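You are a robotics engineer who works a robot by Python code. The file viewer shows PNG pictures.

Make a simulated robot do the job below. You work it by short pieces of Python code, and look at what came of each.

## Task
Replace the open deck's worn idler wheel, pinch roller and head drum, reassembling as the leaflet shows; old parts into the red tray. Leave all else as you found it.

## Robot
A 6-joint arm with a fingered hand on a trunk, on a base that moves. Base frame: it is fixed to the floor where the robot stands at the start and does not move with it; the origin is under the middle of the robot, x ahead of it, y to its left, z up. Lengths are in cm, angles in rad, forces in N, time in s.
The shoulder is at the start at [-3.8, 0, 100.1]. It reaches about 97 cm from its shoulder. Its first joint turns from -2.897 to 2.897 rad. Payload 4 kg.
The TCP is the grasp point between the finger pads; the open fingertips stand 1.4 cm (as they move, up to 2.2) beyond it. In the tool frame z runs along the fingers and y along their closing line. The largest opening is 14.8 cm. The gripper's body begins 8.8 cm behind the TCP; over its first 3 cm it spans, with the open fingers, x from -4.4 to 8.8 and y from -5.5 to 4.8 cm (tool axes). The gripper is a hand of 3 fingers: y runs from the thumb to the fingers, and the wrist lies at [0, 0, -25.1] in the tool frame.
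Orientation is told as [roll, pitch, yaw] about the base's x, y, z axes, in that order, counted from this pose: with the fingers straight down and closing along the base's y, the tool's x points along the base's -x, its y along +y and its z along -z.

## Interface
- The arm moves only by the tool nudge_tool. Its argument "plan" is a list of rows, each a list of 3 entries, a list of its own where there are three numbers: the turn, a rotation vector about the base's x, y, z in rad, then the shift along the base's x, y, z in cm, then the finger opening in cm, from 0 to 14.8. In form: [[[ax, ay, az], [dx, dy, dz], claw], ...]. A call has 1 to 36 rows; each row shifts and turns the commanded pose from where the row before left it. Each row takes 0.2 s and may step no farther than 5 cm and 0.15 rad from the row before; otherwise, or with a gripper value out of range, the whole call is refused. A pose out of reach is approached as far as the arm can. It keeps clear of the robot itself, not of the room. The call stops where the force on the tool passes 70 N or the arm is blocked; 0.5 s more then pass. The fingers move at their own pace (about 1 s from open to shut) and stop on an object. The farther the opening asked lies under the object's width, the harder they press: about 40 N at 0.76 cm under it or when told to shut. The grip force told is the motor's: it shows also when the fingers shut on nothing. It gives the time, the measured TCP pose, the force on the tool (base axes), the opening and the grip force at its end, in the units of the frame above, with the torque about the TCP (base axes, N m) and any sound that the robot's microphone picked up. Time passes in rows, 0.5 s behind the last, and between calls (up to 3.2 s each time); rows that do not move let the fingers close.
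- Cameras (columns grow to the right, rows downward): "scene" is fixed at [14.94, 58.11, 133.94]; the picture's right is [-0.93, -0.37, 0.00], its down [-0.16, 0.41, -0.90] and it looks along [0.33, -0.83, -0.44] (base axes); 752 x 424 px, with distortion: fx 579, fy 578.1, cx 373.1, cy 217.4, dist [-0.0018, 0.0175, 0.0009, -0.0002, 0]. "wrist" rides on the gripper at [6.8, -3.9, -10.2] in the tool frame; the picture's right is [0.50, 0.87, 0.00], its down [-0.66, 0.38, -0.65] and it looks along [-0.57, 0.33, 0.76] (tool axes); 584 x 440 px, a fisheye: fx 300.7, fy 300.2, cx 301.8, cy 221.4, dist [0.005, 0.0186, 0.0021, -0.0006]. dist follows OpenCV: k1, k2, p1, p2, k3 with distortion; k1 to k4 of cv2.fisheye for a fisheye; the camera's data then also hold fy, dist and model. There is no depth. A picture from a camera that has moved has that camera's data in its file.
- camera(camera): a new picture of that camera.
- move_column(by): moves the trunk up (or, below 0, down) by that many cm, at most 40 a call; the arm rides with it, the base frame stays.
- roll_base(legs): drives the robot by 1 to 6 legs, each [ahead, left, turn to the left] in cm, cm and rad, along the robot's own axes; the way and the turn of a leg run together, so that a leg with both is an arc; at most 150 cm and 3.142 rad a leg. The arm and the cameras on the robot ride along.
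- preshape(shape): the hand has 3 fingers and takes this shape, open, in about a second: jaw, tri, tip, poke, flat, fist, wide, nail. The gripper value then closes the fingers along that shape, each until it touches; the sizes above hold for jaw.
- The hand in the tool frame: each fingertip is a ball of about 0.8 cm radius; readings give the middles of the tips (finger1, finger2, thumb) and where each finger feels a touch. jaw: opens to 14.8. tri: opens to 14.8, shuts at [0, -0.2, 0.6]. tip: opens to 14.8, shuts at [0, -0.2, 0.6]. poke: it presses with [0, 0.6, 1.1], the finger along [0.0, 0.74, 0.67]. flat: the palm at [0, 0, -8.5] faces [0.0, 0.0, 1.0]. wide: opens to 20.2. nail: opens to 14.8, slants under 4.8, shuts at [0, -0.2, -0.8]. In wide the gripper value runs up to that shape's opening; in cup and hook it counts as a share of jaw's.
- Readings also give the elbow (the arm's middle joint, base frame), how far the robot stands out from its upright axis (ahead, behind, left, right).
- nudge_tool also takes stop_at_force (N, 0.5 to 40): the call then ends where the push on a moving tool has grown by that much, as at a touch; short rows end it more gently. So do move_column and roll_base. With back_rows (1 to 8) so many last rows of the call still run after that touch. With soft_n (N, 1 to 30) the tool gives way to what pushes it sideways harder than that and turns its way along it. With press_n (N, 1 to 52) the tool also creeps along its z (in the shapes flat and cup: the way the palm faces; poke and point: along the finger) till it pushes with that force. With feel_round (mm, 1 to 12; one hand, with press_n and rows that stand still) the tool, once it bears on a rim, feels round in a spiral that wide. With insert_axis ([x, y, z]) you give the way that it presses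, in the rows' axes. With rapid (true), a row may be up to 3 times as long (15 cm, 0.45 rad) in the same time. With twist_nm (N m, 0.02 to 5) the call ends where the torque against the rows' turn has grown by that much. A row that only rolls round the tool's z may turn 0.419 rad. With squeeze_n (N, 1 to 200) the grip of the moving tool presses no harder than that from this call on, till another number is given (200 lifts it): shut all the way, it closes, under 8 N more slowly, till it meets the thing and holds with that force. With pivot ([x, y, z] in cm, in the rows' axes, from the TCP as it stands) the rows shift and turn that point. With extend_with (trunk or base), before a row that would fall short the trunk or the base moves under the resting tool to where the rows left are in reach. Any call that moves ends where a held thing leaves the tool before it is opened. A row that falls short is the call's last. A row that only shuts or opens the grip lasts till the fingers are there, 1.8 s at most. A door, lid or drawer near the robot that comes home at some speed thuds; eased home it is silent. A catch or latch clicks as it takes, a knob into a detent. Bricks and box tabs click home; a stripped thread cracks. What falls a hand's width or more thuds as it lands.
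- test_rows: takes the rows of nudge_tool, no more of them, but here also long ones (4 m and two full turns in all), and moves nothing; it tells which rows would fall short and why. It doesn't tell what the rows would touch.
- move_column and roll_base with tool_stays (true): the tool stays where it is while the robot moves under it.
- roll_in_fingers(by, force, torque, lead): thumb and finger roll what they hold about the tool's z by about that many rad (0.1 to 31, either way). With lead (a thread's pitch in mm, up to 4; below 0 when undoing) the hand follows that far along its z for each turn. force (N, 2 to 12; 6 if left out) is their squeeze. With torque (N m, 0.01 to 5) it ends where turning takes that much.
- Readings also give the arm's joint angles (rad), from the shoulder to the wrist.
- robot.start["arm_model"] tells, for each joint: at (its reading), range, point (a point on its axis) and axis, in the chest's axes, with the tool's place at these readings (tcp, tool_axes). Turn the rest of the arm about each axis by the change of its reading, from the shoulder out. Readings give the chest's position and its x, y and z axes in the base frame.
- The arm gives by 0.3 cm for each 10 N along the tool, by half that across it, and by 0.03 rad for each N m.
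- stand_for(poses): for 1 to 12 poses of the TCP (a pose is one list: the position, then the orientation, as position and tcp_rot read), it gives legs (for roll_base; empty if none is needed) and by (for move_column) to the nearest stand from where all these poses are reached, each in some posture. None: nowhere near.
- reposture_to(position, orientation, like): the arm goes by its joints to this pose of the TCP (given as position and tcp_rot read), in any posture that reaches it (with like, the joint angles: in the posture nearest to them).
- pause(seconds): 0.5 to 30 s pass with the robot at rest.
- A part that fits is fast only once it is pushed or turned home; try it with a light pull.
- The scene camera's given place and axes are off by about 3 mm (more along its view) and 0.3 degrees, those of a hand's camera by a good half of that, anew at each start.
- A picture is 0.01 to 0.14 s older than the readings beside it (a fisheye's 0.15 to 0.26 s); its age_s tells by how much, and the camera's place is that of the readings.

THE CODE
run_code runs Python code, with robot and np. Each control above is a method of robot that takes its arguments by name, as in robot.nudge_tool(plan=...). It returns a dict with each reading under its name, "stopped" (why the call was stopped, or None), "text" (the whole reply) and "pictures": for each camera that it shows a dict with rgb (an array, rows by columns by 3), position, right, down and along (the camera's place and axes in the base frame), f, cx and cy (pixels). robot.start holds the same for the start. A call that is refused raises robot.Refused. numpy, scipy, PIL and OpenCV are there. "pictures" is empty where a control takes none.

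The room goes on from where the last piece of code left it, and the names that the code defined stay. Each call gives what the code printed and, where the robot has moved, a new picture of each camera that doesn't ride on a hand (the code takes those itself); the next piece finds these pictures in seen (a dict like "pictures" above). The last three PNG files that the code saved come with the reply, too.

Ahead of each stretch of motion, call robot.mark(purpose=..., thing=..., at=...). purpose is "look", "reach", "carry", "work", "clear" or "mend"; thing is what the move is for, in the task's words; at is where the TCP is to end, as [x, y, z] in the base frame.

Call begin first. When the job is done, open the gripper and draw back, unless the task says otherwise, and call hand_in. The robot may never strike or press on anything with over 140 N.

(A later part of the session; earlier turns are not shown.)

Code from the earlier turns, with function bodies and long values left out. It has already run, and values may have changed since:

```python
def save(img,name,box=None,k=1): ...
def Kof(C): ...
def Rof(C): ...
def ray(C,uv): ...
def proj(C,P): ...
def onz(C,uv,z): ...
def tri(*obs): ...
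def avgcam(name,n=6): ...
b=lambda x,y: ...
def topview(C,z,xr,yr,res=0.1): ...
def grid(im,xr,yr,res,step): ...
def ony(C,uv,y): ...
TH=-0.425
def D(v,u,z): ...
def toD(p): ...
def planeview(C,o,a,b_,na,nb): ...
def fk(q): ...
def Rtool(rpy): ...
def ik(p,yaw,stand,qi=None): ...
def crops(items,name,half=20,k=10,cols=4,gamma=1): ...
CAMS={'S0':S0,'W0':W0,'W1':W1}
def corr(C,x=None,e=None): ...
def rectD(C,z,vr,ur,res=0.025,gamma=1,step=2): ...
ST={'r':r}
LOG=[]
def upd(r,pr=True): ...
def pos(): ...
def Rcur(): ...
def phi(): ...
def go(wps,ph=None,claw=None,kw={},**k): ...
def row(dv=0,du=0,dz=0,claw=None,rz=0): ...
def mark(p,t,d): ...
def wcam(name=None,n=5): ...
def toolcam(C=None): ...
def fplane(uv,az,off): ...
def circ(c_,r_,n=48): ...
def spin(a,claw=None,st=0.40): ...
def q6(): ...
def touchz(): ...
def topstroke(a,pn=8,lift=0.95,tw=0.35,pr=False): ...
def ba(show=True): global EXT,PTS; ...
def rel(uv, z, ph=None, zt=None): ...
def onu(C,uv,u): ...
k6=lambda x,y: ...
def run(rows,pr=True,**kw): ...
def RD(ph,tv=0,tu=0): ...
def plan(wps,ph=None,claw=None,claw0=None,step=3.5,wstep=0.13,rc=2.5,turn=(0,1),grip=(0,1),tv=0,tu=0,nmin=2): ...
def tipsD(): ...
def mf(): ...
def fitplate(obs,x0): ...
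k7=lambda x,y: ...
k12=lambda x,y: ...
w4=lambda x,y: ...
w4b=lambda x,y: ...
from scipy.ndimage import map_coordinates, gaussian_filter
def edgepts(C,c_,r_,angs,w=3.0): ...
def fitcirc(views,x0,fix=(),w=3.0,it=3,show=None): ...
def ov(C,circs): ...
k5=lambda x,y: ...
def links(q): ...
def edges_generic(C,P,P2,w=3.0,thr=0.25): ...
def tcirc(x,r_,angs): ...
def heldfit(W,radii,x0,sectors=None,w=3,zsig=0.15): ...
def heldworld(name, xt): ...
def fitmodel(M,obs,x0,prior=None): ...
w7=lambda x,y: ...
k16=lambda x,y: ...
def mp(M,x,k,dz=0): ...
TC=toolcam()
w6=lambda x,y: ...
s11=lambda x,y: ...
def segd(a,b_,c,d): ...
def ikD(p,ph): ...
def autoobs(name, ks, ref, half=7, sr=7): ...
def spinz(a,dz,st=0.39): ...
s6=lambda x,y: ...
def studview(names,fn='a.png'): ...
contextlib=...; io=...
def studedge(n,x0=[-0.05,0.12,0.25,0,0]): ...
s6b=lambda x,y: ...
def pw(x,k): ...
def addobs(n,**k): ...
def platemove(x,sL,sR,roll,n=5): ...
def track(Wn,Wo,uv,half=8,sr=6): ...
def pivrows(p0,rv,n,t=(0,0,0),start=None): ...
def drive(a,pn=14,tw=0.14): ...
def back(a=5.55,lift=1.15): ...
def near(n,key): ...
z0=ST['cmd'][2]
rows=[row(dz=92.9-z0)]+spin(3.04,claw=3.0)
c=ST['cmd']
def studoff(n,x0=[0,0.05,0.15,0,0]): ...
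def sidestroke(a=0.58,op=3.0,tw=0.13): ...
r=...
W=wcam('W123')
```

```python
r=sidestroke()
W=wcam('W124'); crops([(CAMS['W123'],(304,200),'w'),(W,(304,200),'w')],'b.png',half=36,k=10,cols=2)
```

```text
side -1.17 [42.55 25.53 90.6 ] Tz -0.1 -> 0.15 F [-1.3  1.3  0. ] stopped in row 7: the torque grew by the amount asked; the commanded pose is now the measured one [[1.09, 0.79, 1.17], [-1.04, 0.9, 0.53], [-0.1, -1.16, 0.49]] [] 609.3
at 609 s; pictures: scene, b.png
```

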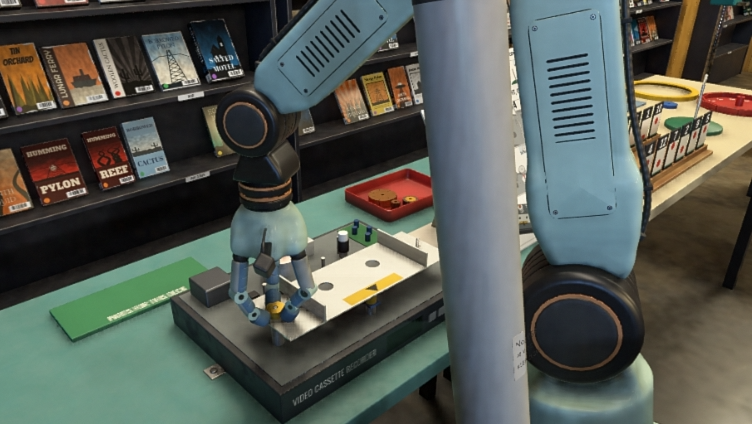

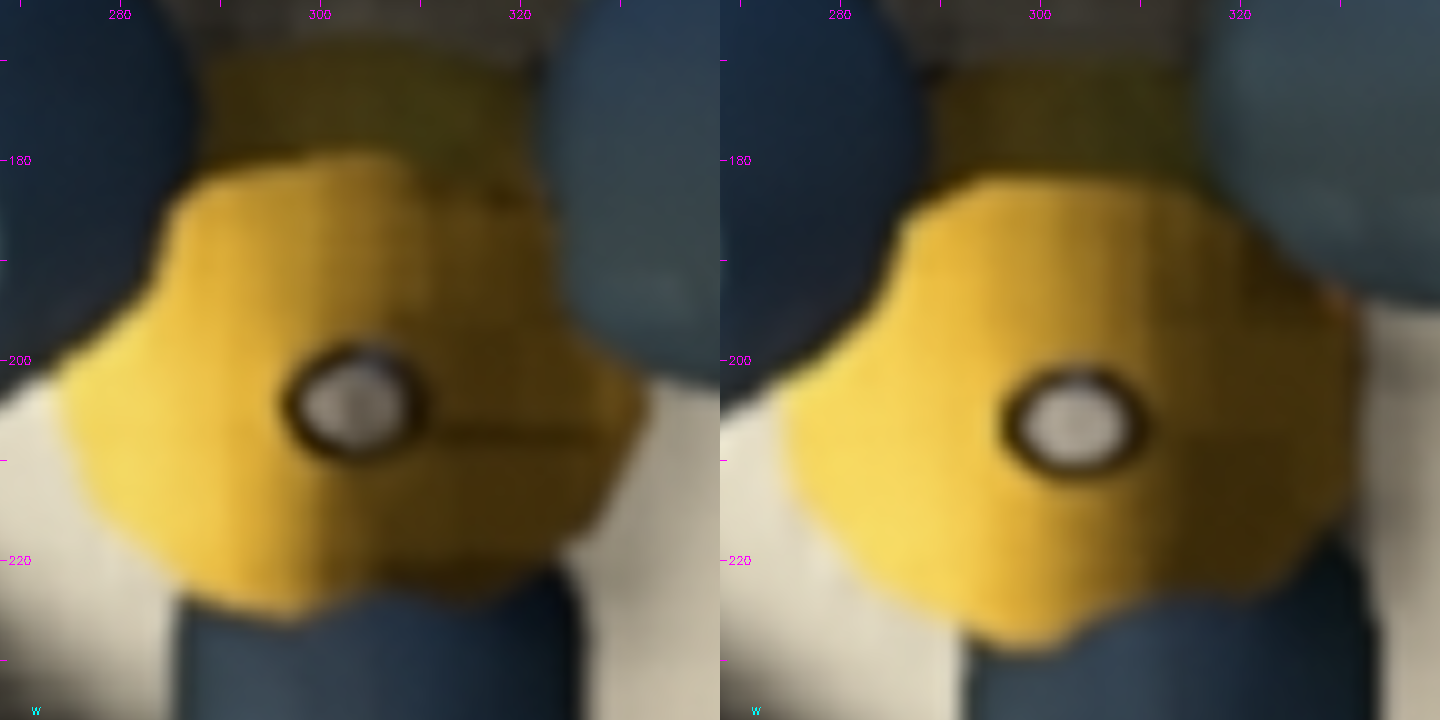

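```python
for i in range(3):
    r=run([row(dz=0.03 if i==0 else 0,rz=-0.045),row(),row()]); print(r['ft_torque'],phi())
    if abs(r['ft_torque'][2])>0.19: break
W=wcam('W125'); crops([(CAMS['W124'],(304,200),'w'),(W,(304,200),'w')],'b.png',half=36,k=10,cols=2)
```

```text
t 610.1 D [42.46 25.58 90.61] rot [ 0.003  0.009 -1.219] F [-1.6  5.4 -0.3] T [-0.03 -0.08  0.13] w 2.18 g 22.0 tips [[1.14, 0.79, 0.43], [-1.59, 1.03, 0.56], [-0.01, -1.65, 0.45]] stop None ['mean force: [-0.02, 2.92, 0.5]', 'touch: [[0.73, 0.71, 0.52], [-1.32, 0.77, 0.73], [-0.12, -1.24, 0.57]]', "joints allow a turn about the tool's z of: [2.793, -3.142]"]
[-0.06, -0.06, 0.13] -1.2189999999999999
t 610.9 D [42.46 25.6  90.6 ] rot [ 0.001  0.001 -1.264] F [-0.7  5.8  0.9] T [-0.06 -0.05  0.14] w 2.18 g 21.7 tips [[1.21, 0.95, 0.46], [-1.59, 1.03, 0.56], [-0.01, -1.65, 0.45]] stop None ['mean force: [1.29, 6.06, 0.27]', 'touch: [[0.79, 0.71, 0.46], [-1.32, 0.77, 0.66], [-0.11, -1.16, 0.52]]', "joints allow a turn about the tool's z of: [2.618, -3.142]"]
[-0.08, -0.02, 0.14] -1.264
t 611.6 D [42.49 25.59 90.61] rot [ 0.002  0.006 -1.309] F [-1.3  6.4 -0.2] T [-0.08 -0.07  0.18] w 2.18 g 21.4 tips [[1.21, 0.95, 0.46], [-1.59, 1.03, 0.56], [-0.01, -1.65, 0.45]] stop None ['mean force: [1.1, 6.79, 0.23]', 'touch: [[0.79, 0.73, 0.5], [-1.3, 0.81, 0.73], [-0.07, -1.18, 0.56]]', "joints allow a turn about the tool's z of: [2.618, -3.316]"]
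[-0.1, -0.03, 0.18] -1.309
at 612 s; pictures: scene, b.png
```

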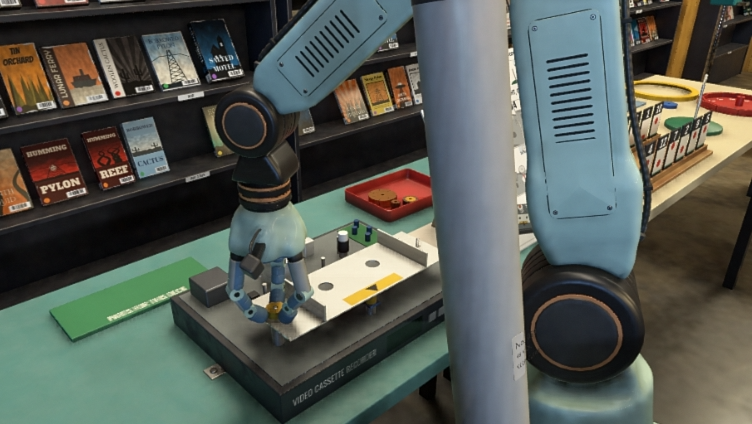

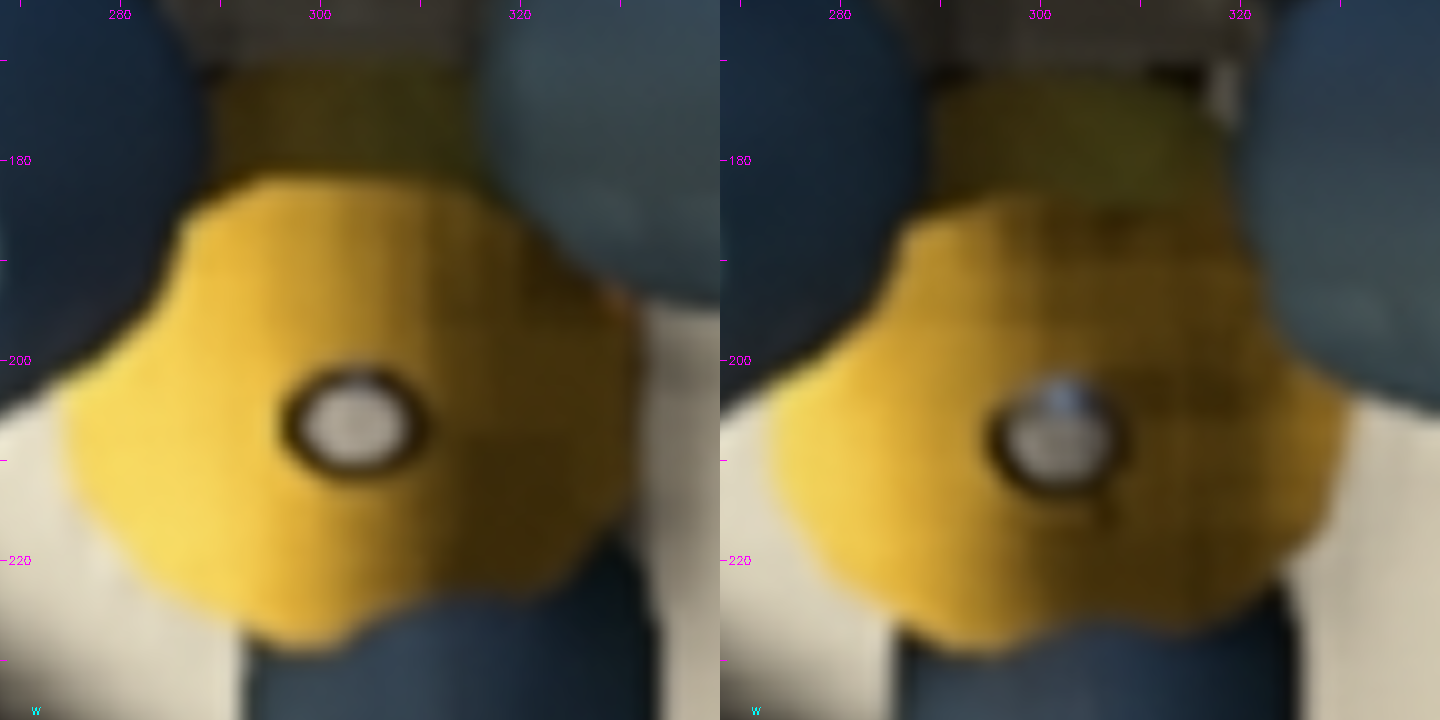

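```python
r=run([row(claw=2.8)],pr=False)
r=run([row(0.04,-0.04,0.08,rz=0.14,claw=2.8),row(0.04,-0.04,0.08,rz=0.14,claw=2.9),row(rz=0.14,claw=2.9),row(rz=0.14,claw=2.9),row(claw=0),row(claw=0)],squeeze_n=24); print(tipsD(),touchz(),mf())
def nutang(n,x0):
    Wn=CAMS[n]
    with contextlib.redirect_stdout(io.StringIO()): xk,o=heldfit(Wn,[1.28,0.31],x0,zsig=0.03)
    a=np.radians(np.arange(0,360,2.)); C=dict(TC); g=Wn['rgb'].astype(float); rr=np.arange(1.1,1.5,0.005); out=[]
    for t in a:
        P=xk[:3]+np.c_[rr*np.cos(t),rr*np.sin(t),0*rr]; p=proj(C,P)
        v=np.stack([map_coordinates(g[...,k],[p[:,1],p[:,0]],order=1) for k in range(3)],1)
        d=np.linalg.norm(gaussian_filter(np.gradient(v,axis=0),(5,0),mode='nearest'),axis=1); out.append(rr[d.argmax()])
    out=np.array(out); ok=(np.abs(out-np.median(out))<0.06)
    A=np.c_[np.ones(ok.sum()),np.cos(a[ok]),np.sin(a[ok]),np.cos(2*a[ok]),np.sin(2*a[ok]),np.cos(12*a[ok]),np.sin(12*a[ok])]
    cf=np.linalg.lstsq(A,out[ok],rcond=None)[0]; th=np.arctan2(cf[6],cf[5])/12
    ph=Wn['r']['tcp_rot'][2]-TH; world=(np.pi+ph-th)%(np.pi/6)
    print(n,'phi',round(ph,3),'in hand',round(th,3),'world mod 30deg',round(world,3),'amp',round(np.hypot(cf[5],cf[6]),3),ok.sum(),xk[:3].round(2)); return world
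W=wcam('W126')
for n in ('W121','W122','W123','W124','W125','W126'): nutang(n,[0,0.05,0.15,0,0])
```

```text
t 615.5 D [42.64 25.42 90.67] rot [-0.006  0.003 -0.751] F [ 1.5  1.6 -0.6] T [ 0.01 -0.    0.  ] w 2.6 g 20.5 tips [[1.44, 0.91, 0.45], [-1.44, 0.8, 0.43], [0.03, -1.76, 0.46]] stop None ['mean force: [1.01, -0.02, -0.27]', 'touch: [[1.07, 0.49, 0.39], [-1.11, 0.51, 0.5], [-0.01, -1.31, 0.46]]', "joints allow a turn about the tool's z of: [3.142, -2.618]"]
[[42.21 27.07 90.22]
 [44.24 25.02 90.23]
 [41.42 24.16 90.22]] [90.28 90.16 90.22] [ 0.928  0.398 -0.27 ]
W121 phi -0.706 in hand -0.107 world mod 30deg 0.448 amp 0.015 135 [-0.1   0.09  0.16]
W122 phi -1.267 in hand -0.162 world mod 30deg 0.465 amp 0.013 126 [-0.14  0.1   0.28]
W123 phi -1.267 in hand 0.022 world mod 30deg 0.282 amp 0.017 110 [-0.17  0.14  0.32]
W124 phi -1.173 in hand 0.184 world mod 30deg 0.213 amp 0.015 108 [-0.11  0.1   0.15]
W125 phi -1.309 in hand 0.098 world mod 30deg 0.163 amp 0.005 48 [-0.16  0.06  0.17]
W126 phi -0.751 in hand -0.049 world mod 30deg 0.345 amp 0.021 121 [-0.04  0.08  0.36]
at 615 s; pictures: scene
```

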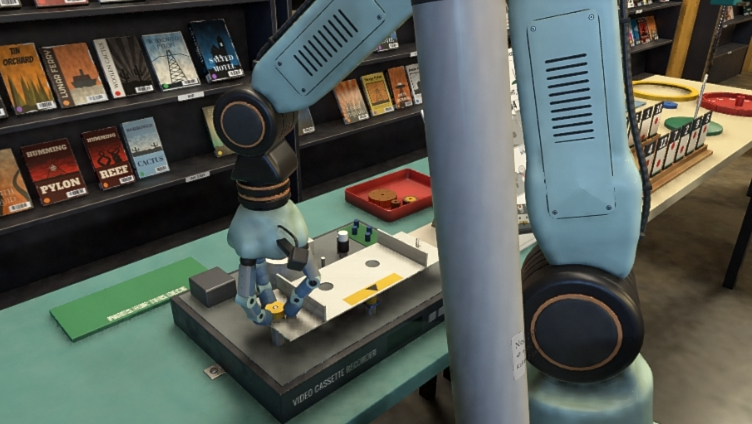

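```python
k=127
for i in range(4):
    r=run([row(rz=-0.05),row(rz=-0.05),row(),row()],twist_nm=0.2,pr=False)
    print(round(phi(),3),'Tz',r['ft_torque'],'F',mf().round(1),r['stopped'],touchz(),[l for l in r['text'].split('\n') if 'heard' in l])
    W=wcam('W%d'%k); nutang('W%d'%k,[0,0.05,0.25,0,0]); k+=1
    if abs(r['ft_torque'][2])>0.19 or r['stopped']: break
crops([(CAMS['W%d'%j],(304,202),str(j)) for j in range(126,k)],'b.png',half=36,k=6,cols=3)
```

```text
-0.848 Tz [0.0, 0.02, 0.05] F [ 1.9 -0.1 -0.2] None [90.28 90.25 90.26] []
W127 phi -0.848 in hand -0.167 world mod 30deg 0.366 amp 0.016 111 [-0.02  0.07  0.36]
-0.95 Tz [-0.02, 0.02, 0.09] F [2.7 0.  0.2] None [90.43 90.35 90.37] []
W128 phi -0.95 in hand -0.195 world mod 30deg 0.292 amp 0.017 111 [-0.02  0.07  0.36]
-1.05 Tz [-0.02, -0.01, 0.14] F [ 2.5  0.9 -0. ] None [90.42 90.4  90.37] []
W129 phi -1.05 in hand -0.185 world mod 30deg 0.183 amp 0.015 105 [-0.09  0.11  0.47]
-1.143 Tz [0.01, 0.01, 0.19] F [2.6 1.2 0.3] None [90.37 90.33 90.35] []
W130 phi -1.143 in hand -0.112 world mod 30deg 0.016 amp 0.009 51 [0.08 0.12 0.25]
at 619 s; pictures: scene, b.png
```

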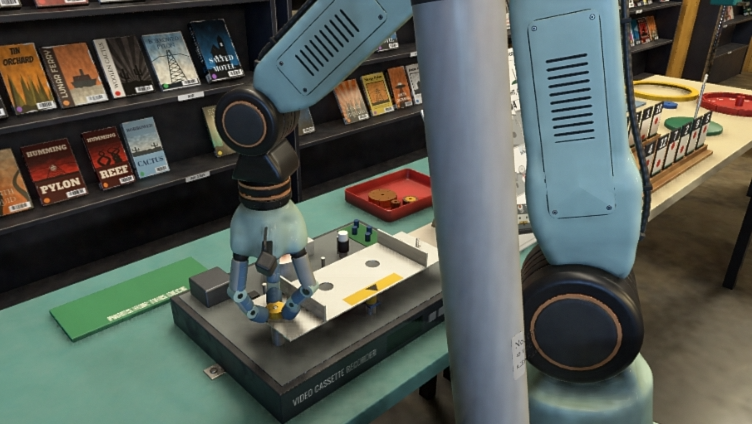

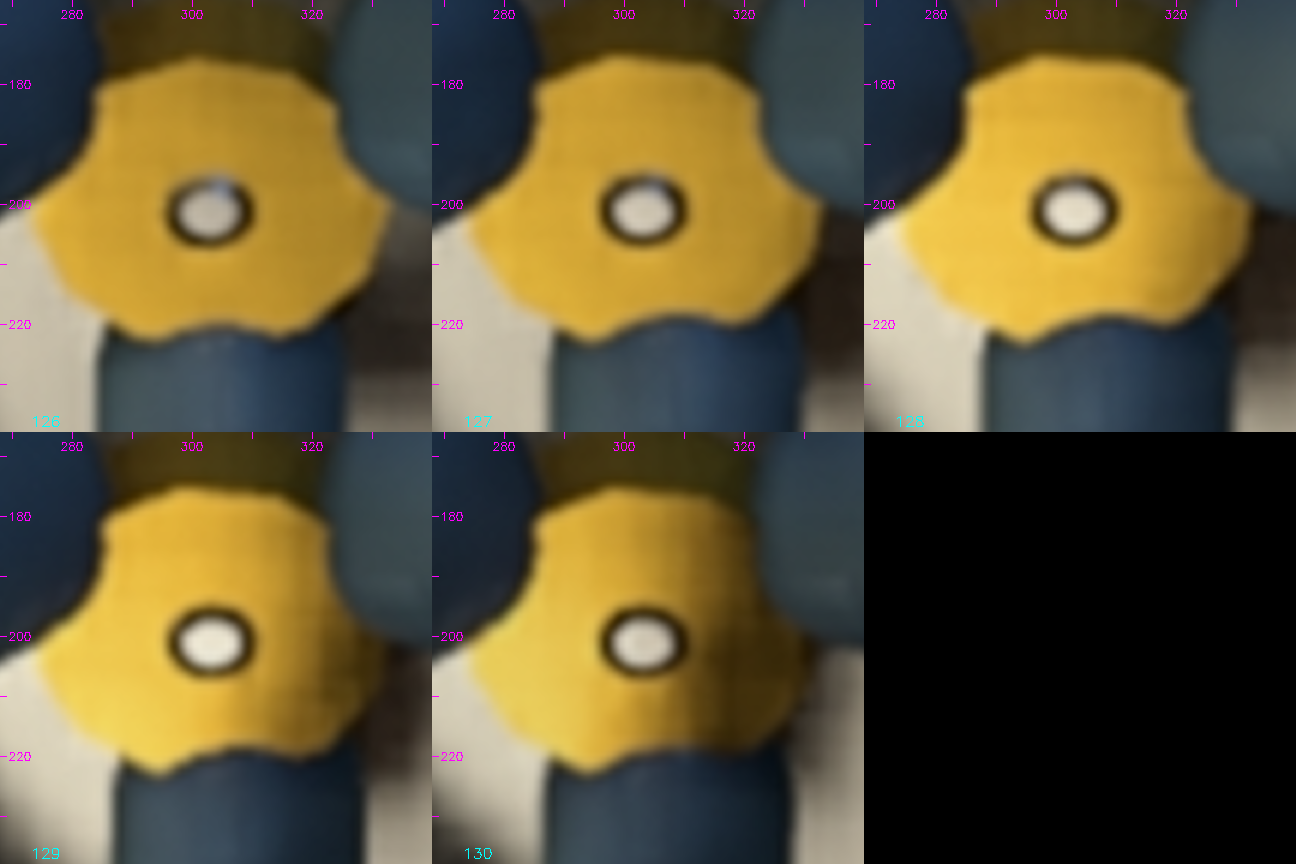

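```python
mark('clear','yellow nut',(42.55,25.4,93))
r=run([row(claw=3.3),row(claw=3.3)]); print(r.get('touch'))
W=wcam('W131'); nutang('W131',[0,0.05,0.3,0,0])
crops([(CAMS['W130'],(304,202),'held'),(W,(304,202),'free')],'b.png',half=36,k=10,cols=2,gamma=0.7)
```

```text
t 620.3 D [42.57 25.4  90.89] rot [-0.001  0.002 -1.15 ] F [-0.6  0.4  0.2] T [-0.02  0.01 -0.02] w 2.98 g 0.1 tips [[1.7, 1.03, 0.52], [-1.61, 1.04, 0.54], [0.09, -1.97, 0.42]] stop None ['mean force: [1.45, 0.15, -0.85]', 'touch: [-, -, [0.12, -1.28, 0.34]]', "joints allow a turn about the tool's z of: [2.793, -3.142]"]
[None, None, [0.12, -1.28, 0.34]]
W131 phi -1.15 in hand -0.197 world mod 30deg 0.094 amp 0.016 159 [0.06 0.08 0.32]
at 620 s; pictures: scene, b.png
```

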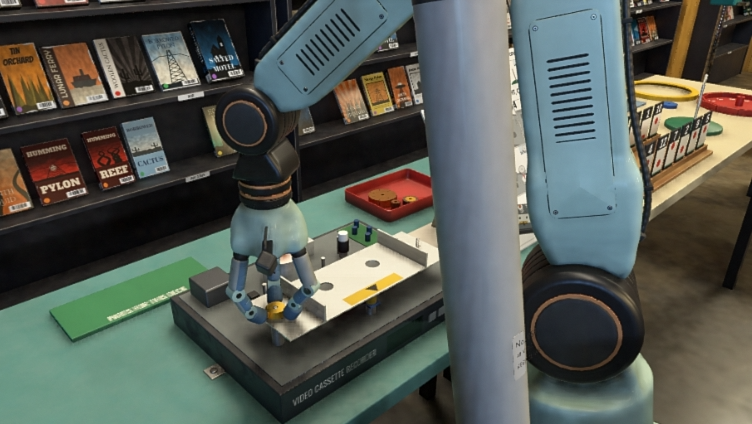

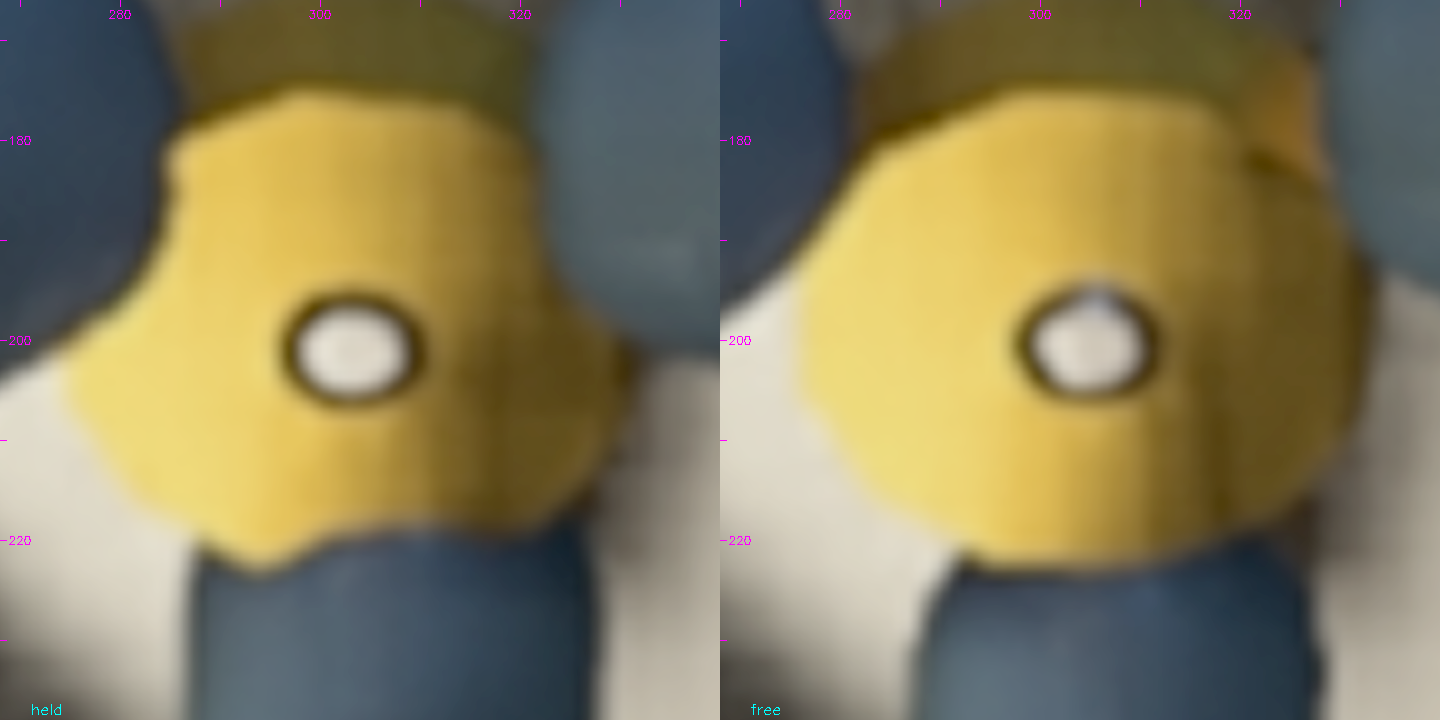

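```python
for l in LOG:
    if 5<l['t']<62: print(l['t'],l['shape'],toD(l['position']).round(2),round(l['tcp_rot'][2]-TH,2),'F',toD(l['ft_force']).round(1),'Tz',l['ft_torque'][2],l['grip_width'],l['grasp_force'],l['stopped'],[s for s in l['text'].split('\n') if 'roll' in s or 'heard' in s])
for n in ('W3','W121','W126','W127','W128','W129','W131'): studoff(n,[0,0.08,0.3,0,0] if n not in('W3','W121') else [0,0.05,0.15,0,0])
for n,x0 in (('W3',[0,0,0.15,0,0]),('W4',[0,0,3.6,0,0])): nutang(n,x0)
```

```text
5.5 tip [42.36 25.63 94.59] -1.04 F [ 0.6 -0.5 -0.5] Tz -0.02 4.14 0.0 None []
7.9 tip [42.63 25.48 90.69] -1.05 F [0.6 0.2 0.3] Tz 0.01 3.8 0.1 stopped in row 5: the force on the tool changed by as much as was asked; the commanded pose now lies on the row's line, as far along as the tool got []
9.7 tip [42.38 25.63 90.84] -1.05 F [ 1.7 -0.  -0.2] Tz -0.01 2.66 7.1 None []
10.5 tip [42.34 25.5  90.75] -1.05 F [-0.2  0.7  0.2] Tz 0.0 3.07 0.1 None []
43.3 tip [42.56 25.42 92.09] -1.16 F [ 0.  -1.  -0.1] Tz -0.01 0.6 10.0 the grip shut on nothing ['fingers rolled: -1.868']
44.2 tip [42.55 25.39 94.28] -1.05 F [-0.9  0.3 -0.7] Tz 0.0 2.26 0.2 None []
45.1 jaw [42.55 25.4  94.27] -1.05 F [-0.4  0.2 -0.9] Tz -0.01 14.28 0.1 None []
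47.9 jaw [42.55 25.4  94.27] -1.05 F [-0.   0.1 -0.5] Tz 0.0 3.42 0.1 None []
50.3 jaw [42.38 25.49 92.22] 2.53 F [-0.3  0.3  0.7] Tz 0.02 0.69 0.1 None []
51.4 jaw [42.35 25.38 92.06] 2.54 F [-0.  -0.7  8.4] Tz -0.02 0.79 0.1 None []
54.7 jaw [42.51 25.61 92.15] 1.65 F [3.  5.2 9.2] Tz -0.01 0.69 0.1 None []
58.6 jaw [42.32 25.51 92.29] 2.53 F [ 0.7 -0.1  0.8] Tz 0.01 0.79 0.1 None []
59.3 jaw [42.34 25.54 92.27] 2.53 F [-0.2  0.2  9.1] Tz -0.03 0.73 0.0 None []
W3 stud-hole [-0.02  0.18] [300.8 204.7]
W121 stud-hole [-0.12 -0.11] [302.9 205. ]
W126 stud-hole [-0.07  0.26] [302.9 201.3]
W127 stud-hole [-0.17  0.58] [303.3 200.9]
W128 stud-hole [-0.11  0.46] [303.1 200.9]
W129 stud-hole [-0.24  0.35] [303.2 200.8]
W131 stud-hole [-1.82  0.3 ] [304.9 200.4]
W3 phi -1.05 in hand 0.003 world mod 30deg 0.518 amp 0.014 168 [-0.23  0.07  0.32]
W4 phi -1.049 in hand -0.235 world mod 30deg 0.233 amp 0.004 73 [-0.09  0.04  3.6 ]
at 620 s; pictures: none, as the robot has not moved
```

```python
import linecache
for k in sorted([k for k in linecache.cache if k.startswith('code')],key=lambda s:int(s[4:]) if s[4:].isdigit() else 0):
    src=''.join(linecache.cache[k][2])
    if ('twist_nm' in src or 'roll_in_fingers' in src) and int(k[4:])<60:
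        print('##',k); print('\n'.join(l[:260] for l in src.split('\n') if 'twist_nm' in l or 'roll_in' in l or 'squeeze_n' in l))
for l in LOG:
    if 113<l['t']<117: print(l['t'],l['stopped'],l['ft_torque'])
print([l['text'] for l in LOG if l['t']==43.3])
```

```text
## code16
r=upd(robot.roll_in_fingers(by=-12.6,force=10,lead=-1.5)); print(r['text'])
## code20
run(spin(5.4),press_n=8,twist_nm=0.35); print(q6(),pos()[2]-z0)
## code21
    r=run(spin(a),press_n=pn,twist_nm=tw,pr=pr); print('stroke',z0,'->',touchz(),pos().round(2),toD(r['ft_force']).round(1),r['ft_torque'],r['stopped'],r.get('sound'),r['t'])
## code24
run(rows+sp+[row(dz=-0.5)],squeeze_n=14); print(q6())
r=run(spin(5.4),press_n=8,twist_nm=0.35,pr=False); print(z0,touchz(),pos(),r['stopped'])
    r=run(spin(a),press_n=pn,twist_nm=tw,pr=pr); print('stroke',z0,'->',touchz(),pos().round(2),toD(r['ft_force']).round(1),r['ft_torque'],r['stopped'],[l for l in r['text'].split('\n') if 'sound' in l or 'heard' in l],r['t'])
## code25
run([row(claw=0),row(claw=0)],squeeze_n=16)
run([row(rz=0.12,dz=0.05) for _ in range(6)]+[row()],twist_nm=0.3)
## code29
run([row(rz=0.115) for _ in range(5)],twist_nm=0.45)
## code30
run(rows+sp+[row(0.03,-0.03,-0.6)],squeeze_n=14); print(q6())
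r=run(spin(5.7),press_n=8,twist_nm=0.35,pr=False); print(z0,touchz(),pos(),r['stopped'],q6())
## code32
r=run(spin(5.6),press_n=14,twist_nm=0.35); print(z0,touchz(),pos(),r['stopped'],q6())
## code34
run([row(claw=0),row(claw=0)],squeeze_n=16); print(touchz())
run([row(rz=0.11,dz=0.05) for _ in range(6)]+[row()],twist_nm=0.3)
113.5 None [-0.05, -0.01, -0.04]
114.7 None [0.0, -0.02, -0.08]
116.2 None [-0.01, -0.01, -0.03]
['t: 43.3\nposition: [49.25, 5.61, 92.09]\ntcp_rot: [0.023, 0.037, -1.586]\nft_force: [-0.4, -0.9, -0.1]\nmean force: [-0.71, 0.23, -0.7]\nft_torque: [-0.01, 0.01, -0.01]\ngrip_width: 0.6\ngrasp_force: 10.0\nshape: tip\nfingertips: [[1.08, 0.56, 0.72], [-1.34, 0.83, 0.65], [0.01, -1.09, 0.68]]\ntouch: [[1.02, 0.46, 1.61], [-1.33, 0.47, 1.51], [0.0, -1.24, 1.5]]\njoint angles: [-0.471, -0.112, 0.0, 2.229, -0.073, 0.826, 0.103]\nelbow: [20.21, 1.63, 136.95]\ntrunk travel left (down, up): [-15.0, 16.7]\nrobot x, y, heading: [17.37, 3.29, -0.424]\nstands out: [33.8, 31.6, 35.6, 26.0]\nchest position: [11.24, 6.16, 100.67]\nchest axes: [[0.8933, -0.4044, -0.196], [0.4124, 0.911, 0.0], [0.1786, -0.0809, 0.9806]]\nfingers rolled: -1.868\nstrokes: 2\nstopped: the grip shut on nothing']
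at 620 s; pictures: none, as the robot has not moved
```

```python
r=run([row(claw=3.7)]); print(r.get('touch'))
mark('reach','yellow nut',(41.7,58.0,81.5))
c=ST['cmd']
r=go([(c[0],c[1],94.3),(41.7,57.95,90.5),(41.7,57.95,83.7)],ph=0.03,claw=3.6,step=3.4,rc=2.2,turn=(0.12,0.8))
r=run([row()],pr=False)
W=wcam('W132'); save(W['rgb'],'a.png',k=2)
x,o=heldfit(W,[1.28,0.31],[0,0,2.45,0,0],w=6); eB=toD(Rtool(r['tcp_rot'])@x[:3]); print(eB,pos(),ST['cmd'])
Sn=avgcam('scene',6); CAMS['S20']=Sn
crops([(W,(304,176),'',o),(CAMS['S0'],(275,309),'S0'),(Sn,(275,309),'now')],'b.png',half=30,k=8,cols=3)
```

```text
t 621.3 D [42.58 25.41 90.9 ] rot [-0.001  0.002 -1.15 ] F [-0.   0.1 -0.3] T [ 0.04 -0.   -0.01] w 3.5 g 0.0 tips [[2.19, 1.32, 0.66], [-2.22, 1.22, 0.66], [0.03, -2.61, 0.57]] stop None ['mean force: [-0.2, 0.01, -0.1]', "joints allow a turn about the tool's z of: [2.793, -3.142]"]
None
t 625.0 D [41.59 58.04 83.38] rot [0.006 0.004 0.03 ] F [ 0.2 -0.6  0.2] T [ 0.02 -0.04  0.01] w 3.63 g 0.0 tips [[2.29, 1.34, 0.61], [-2.22, 1.22, 0.66], [0.03, -2.61, 0.57]] stop None ["joints allow a turn about the tool's z of: [3.316, -2.443]"]
held [-0.04   0.028  2.28   0.011  0.001] med 0.2 137
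[ 0.029  0.042 -2.28 ] [41.588 58.041 83.39 ] [41.651 57.99  83.562]
at 625 s; pictures: scene, a.png, b.png
```

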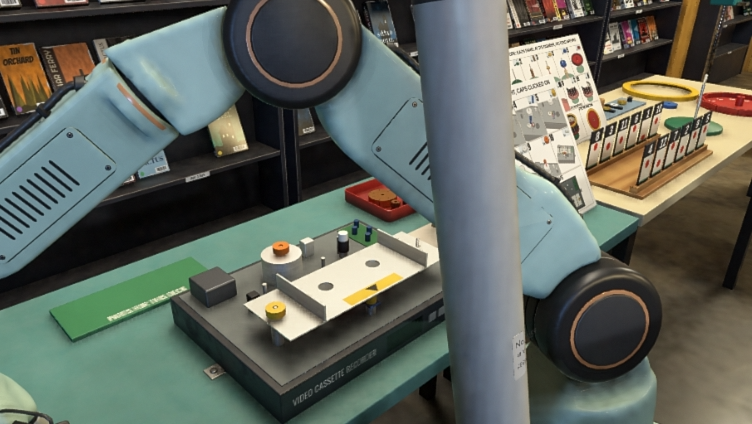

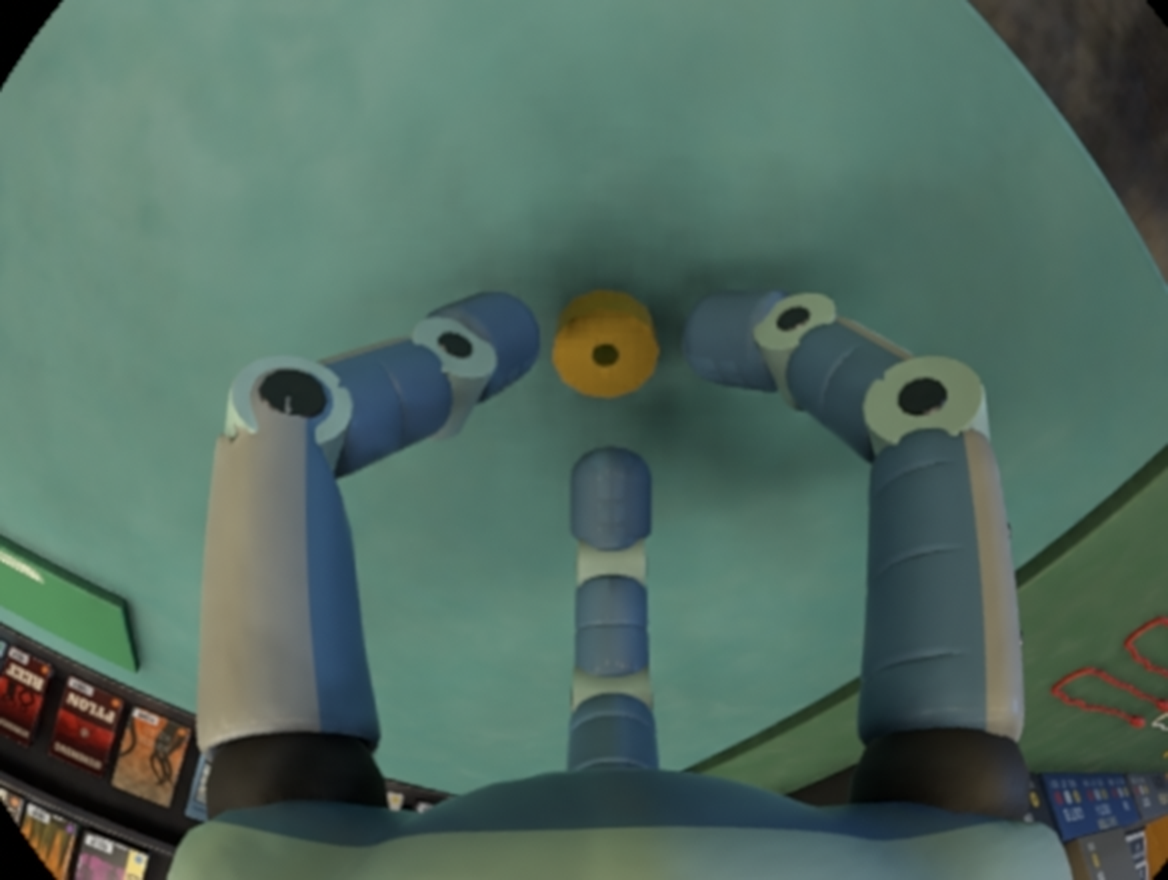

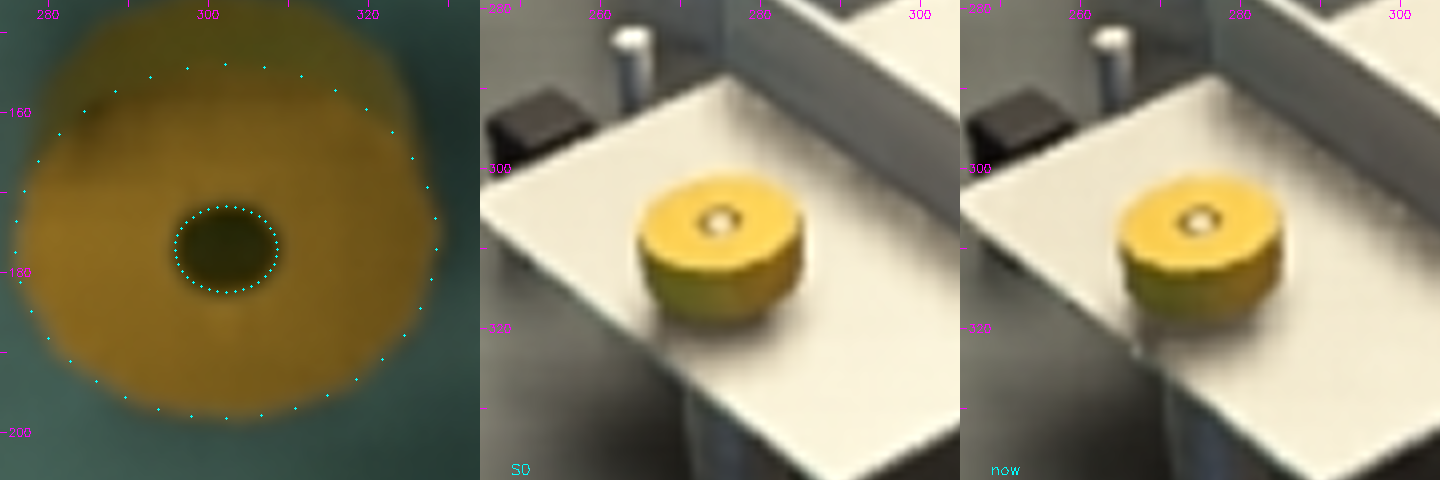

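```python
mark('reach','yellow nut',(41.62,58.03,81.5))
r=run([row(dz=-0.9),row(dz=-0.6),row(dz=-0.3),row(dz=-0.2)],stop_at_force=3)
print(pos().round(2),ST['cmd'].round(2),r['ft_force'],r.get('touch'),touchz(),r['stopped'])
W=wcam('W133'); save(W['rgb'],'a.png',k=2)
```

```text
t 626.6 D [41.67 57.89 81.58] rot [0.005 0.004 0.03 ] F [ 0.3 -0.1  0.3] T [ 0.02  0.03 -0.01] w 3.63 g 0.1 tips [[2.29, 1.34, 0.61], [-2.22, 1.22, 0.66], [0.03, -2.61, 0.57]] stop None ["joints allow a turn about the tool's z of: [3.316, -2.443]"]
[41.67 57.89 81.58] [41.66 57.96 81.57] [0.2, -0.2, 0.3] None None None
at 627 s; pictures: scene, a.png
```

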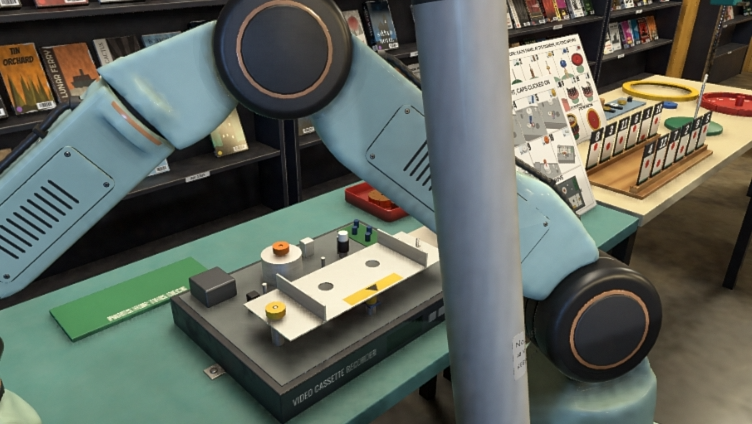

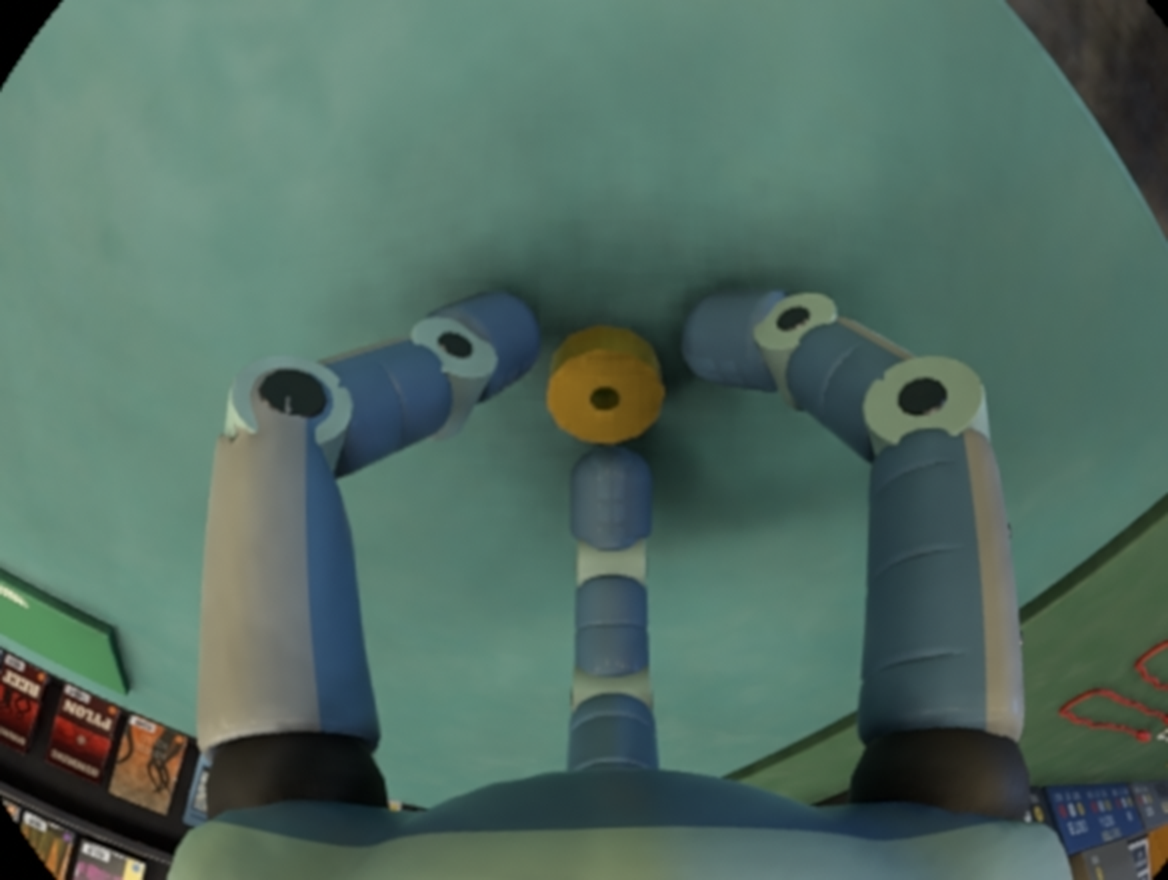

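```python
r=run([row(dz=-0.05,claw=0),row(claw=0)],squeeze_n=10)
print(pos().round(2),r['ft_force'],r.get('touch'),touchz(),r['grip_width'])
W=wcam('W134'); x,o=heldfit(W,[1.28,0.31],[0,0,0.3,0,0])
crops([(W,(302,192),'held',o)],'a.png',half=45,k=8,cols=1)
```

```text
t 628.2 D [41.75 57.85 81.59] rot [0.005 0.004 0.03 ] F [0.5 1.2 0.3] T [-0.02 -0.01  0.01] w 2.05 g 10.1 tips [[1.54, 0.88, 0.59], [-1.64, 0.87, 0.64], [0.08, -1.76, 0.62]] stop None ['touch: [[1.11, 0.5, 0.58], [-1.05, 0.57, 0.61], [-0.07, -1.32, 0.55]]', "joints allow a turn about the tool's z of: [3.316, -2.443]"]
[41.75 57.85 81.59] [1.0, 0.9, 0.3] [[1.11, 0.5, 0.58], [-1.05, 0.57, 0.61], [-0.07, -1.32, 0.55]] [81.02 80.98 81.03] 2.05
held [-0.008  0.104  0.268 -0.004 -0.004] med 0.2 118
at 628 s; pictures: scene, a.png
```

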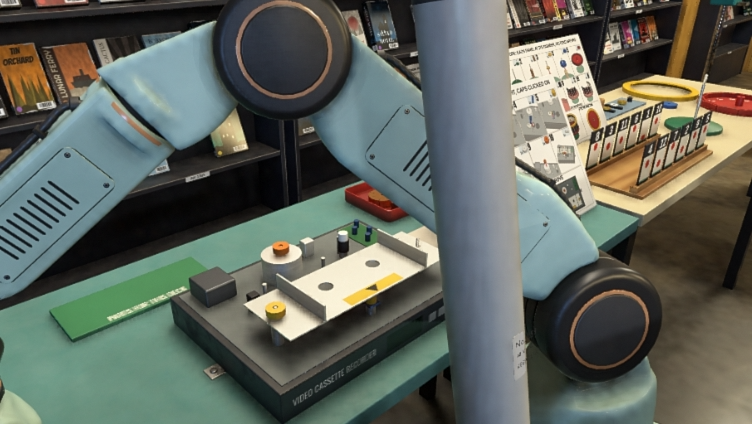

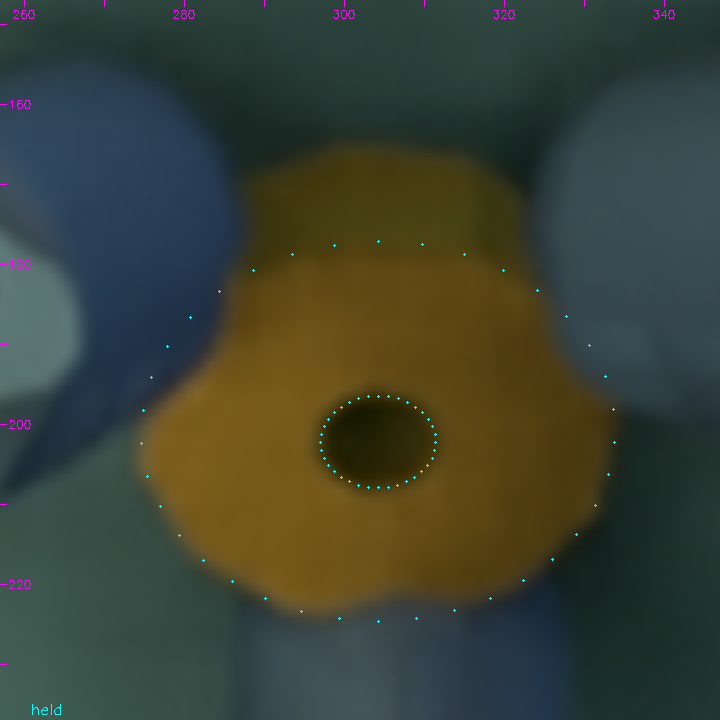

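```python
mark('carry','yellow nut',(42.57,-1.55,91.05))
c=ST['cmd'].copy()
r=go([(c[0],c[1],86.5),(42.0,46,94.2),(42.56,-1.55,94.2),(42.56,-1.55,92.8)],ph=0.0,step=4.0)
r=run([row()],pr=False)
print(pos().round(2),ST['cmd'].round(2),r['ft_force'],r.get('touch'),r['grip_width'],q6())
W=wcam('W135'); x,o=heldfit(W,[1.28,0.31],[0,0.1,0.27,0,0]); S=avgcam('scene',8); CAMS['S21']=S
save(W['rgb'],'a.png',k=2)
crops([(S,(417,232),'S21'),(CAMS['S20'],(417,232),'S20'),(CAMS['S0'],(417,232),'S0')],'b.png',half=25,k=9,cols=3)
```

```text
t 629.7 D [41.88 51.42 90.53] rot [-0.001 -0.004  0.022] F [-0.6  0.5  0.3] T [-0.03  0.01 -0.02] w 1.39 g 9.9 tips [[0.62, 0.28, 0.18], [-0.64, 0.3, 0.19], [0.03, -0.88, 0.27]] stop stopped in row 6: the held thing left the tool; the commanded pose is now the measured one ["joints allow a turn about the tool's z of: [3.491, -2.443]", 'stopped in row 6: the held thing left the tool; the commanded pose is now the measured one']
[41.89 51.38 90.59] [41.88 51.41 90.54] [-0.5, 0.2, -0.1] None 0.03 -0.511
held [-0.013  0.131  0.252 -0.035  0.151] med 0.4 51
at 630 s; pictures: scene, a.png, b.png
```

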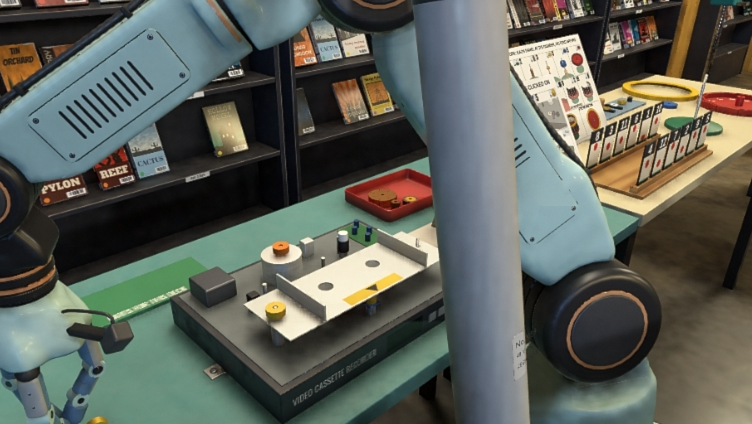

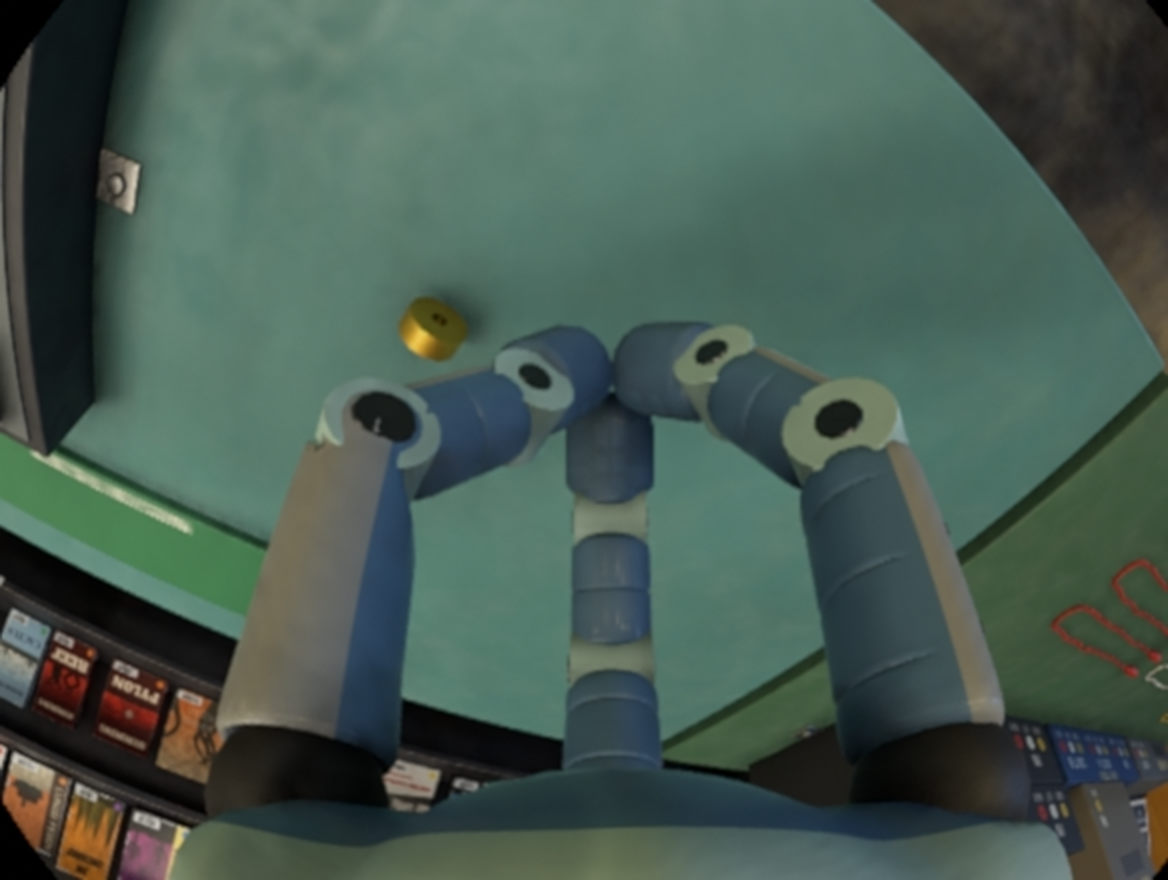

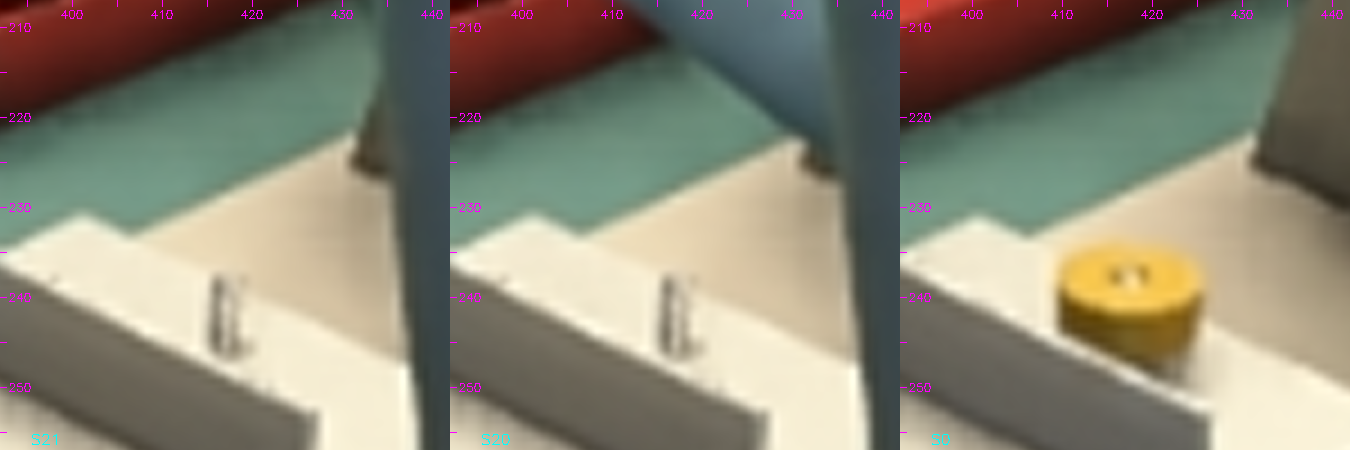

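```python
W=wcam('W136'); S=avgcam('scene',6); CAMS['S22']=S
save(W['rgb'],'a.png',k=2)
save(S['rgb'],'c.png',box=(0,250,300,424),k=4)
crops([(CAMS['W135'],(217,164),'W135'),(W,(217,164),'W136')],'b.png',half=35,k=9,cols=2,gamma=0.8)
print(ST['r']['text'])
```

```text
t: 630.5
position: [59.35, 29.54, 90.59]
tcp_rot: [0.001, -0.004, -0.403]
ft_force: [-0.5, 0.2, -0.1]
mean force: [0.46, 0.02, 0.16]
ft_torque: [0.01, -0.02, 0.04]
grip_width: 0.03
grasp_force: 4.6
shape: jaw
fingertips: [[0.68, 0.32, 0.78], [-0.71, 0.35, 0.71], [0.04, -0.85, 0.67]]
joint angles: [-0.983, 0.363, 0.0, 1.676, -0.195, 0.998, -0.511]
elbow: [34.25, 11.21, 131.27]
joints allow a turn about the tool's z of: [3.491, -2.443]
trunk travel left (down, up): [-15.0, 16.7]
robot x, y, heading: [17.61, 3.75, -0.426]
stands out: [32.7, 31.6, 46.8, 26.0]
chest position: [11.31, 6.06, 100.7]
chest axes: [[0.8933, -0.4045, -0.1961], [0.4124, 0.911, -0.0001], [0.1786, -0.0808, 0.9806]]
at 630 s; pictures: a.png, c.png, b.png
```

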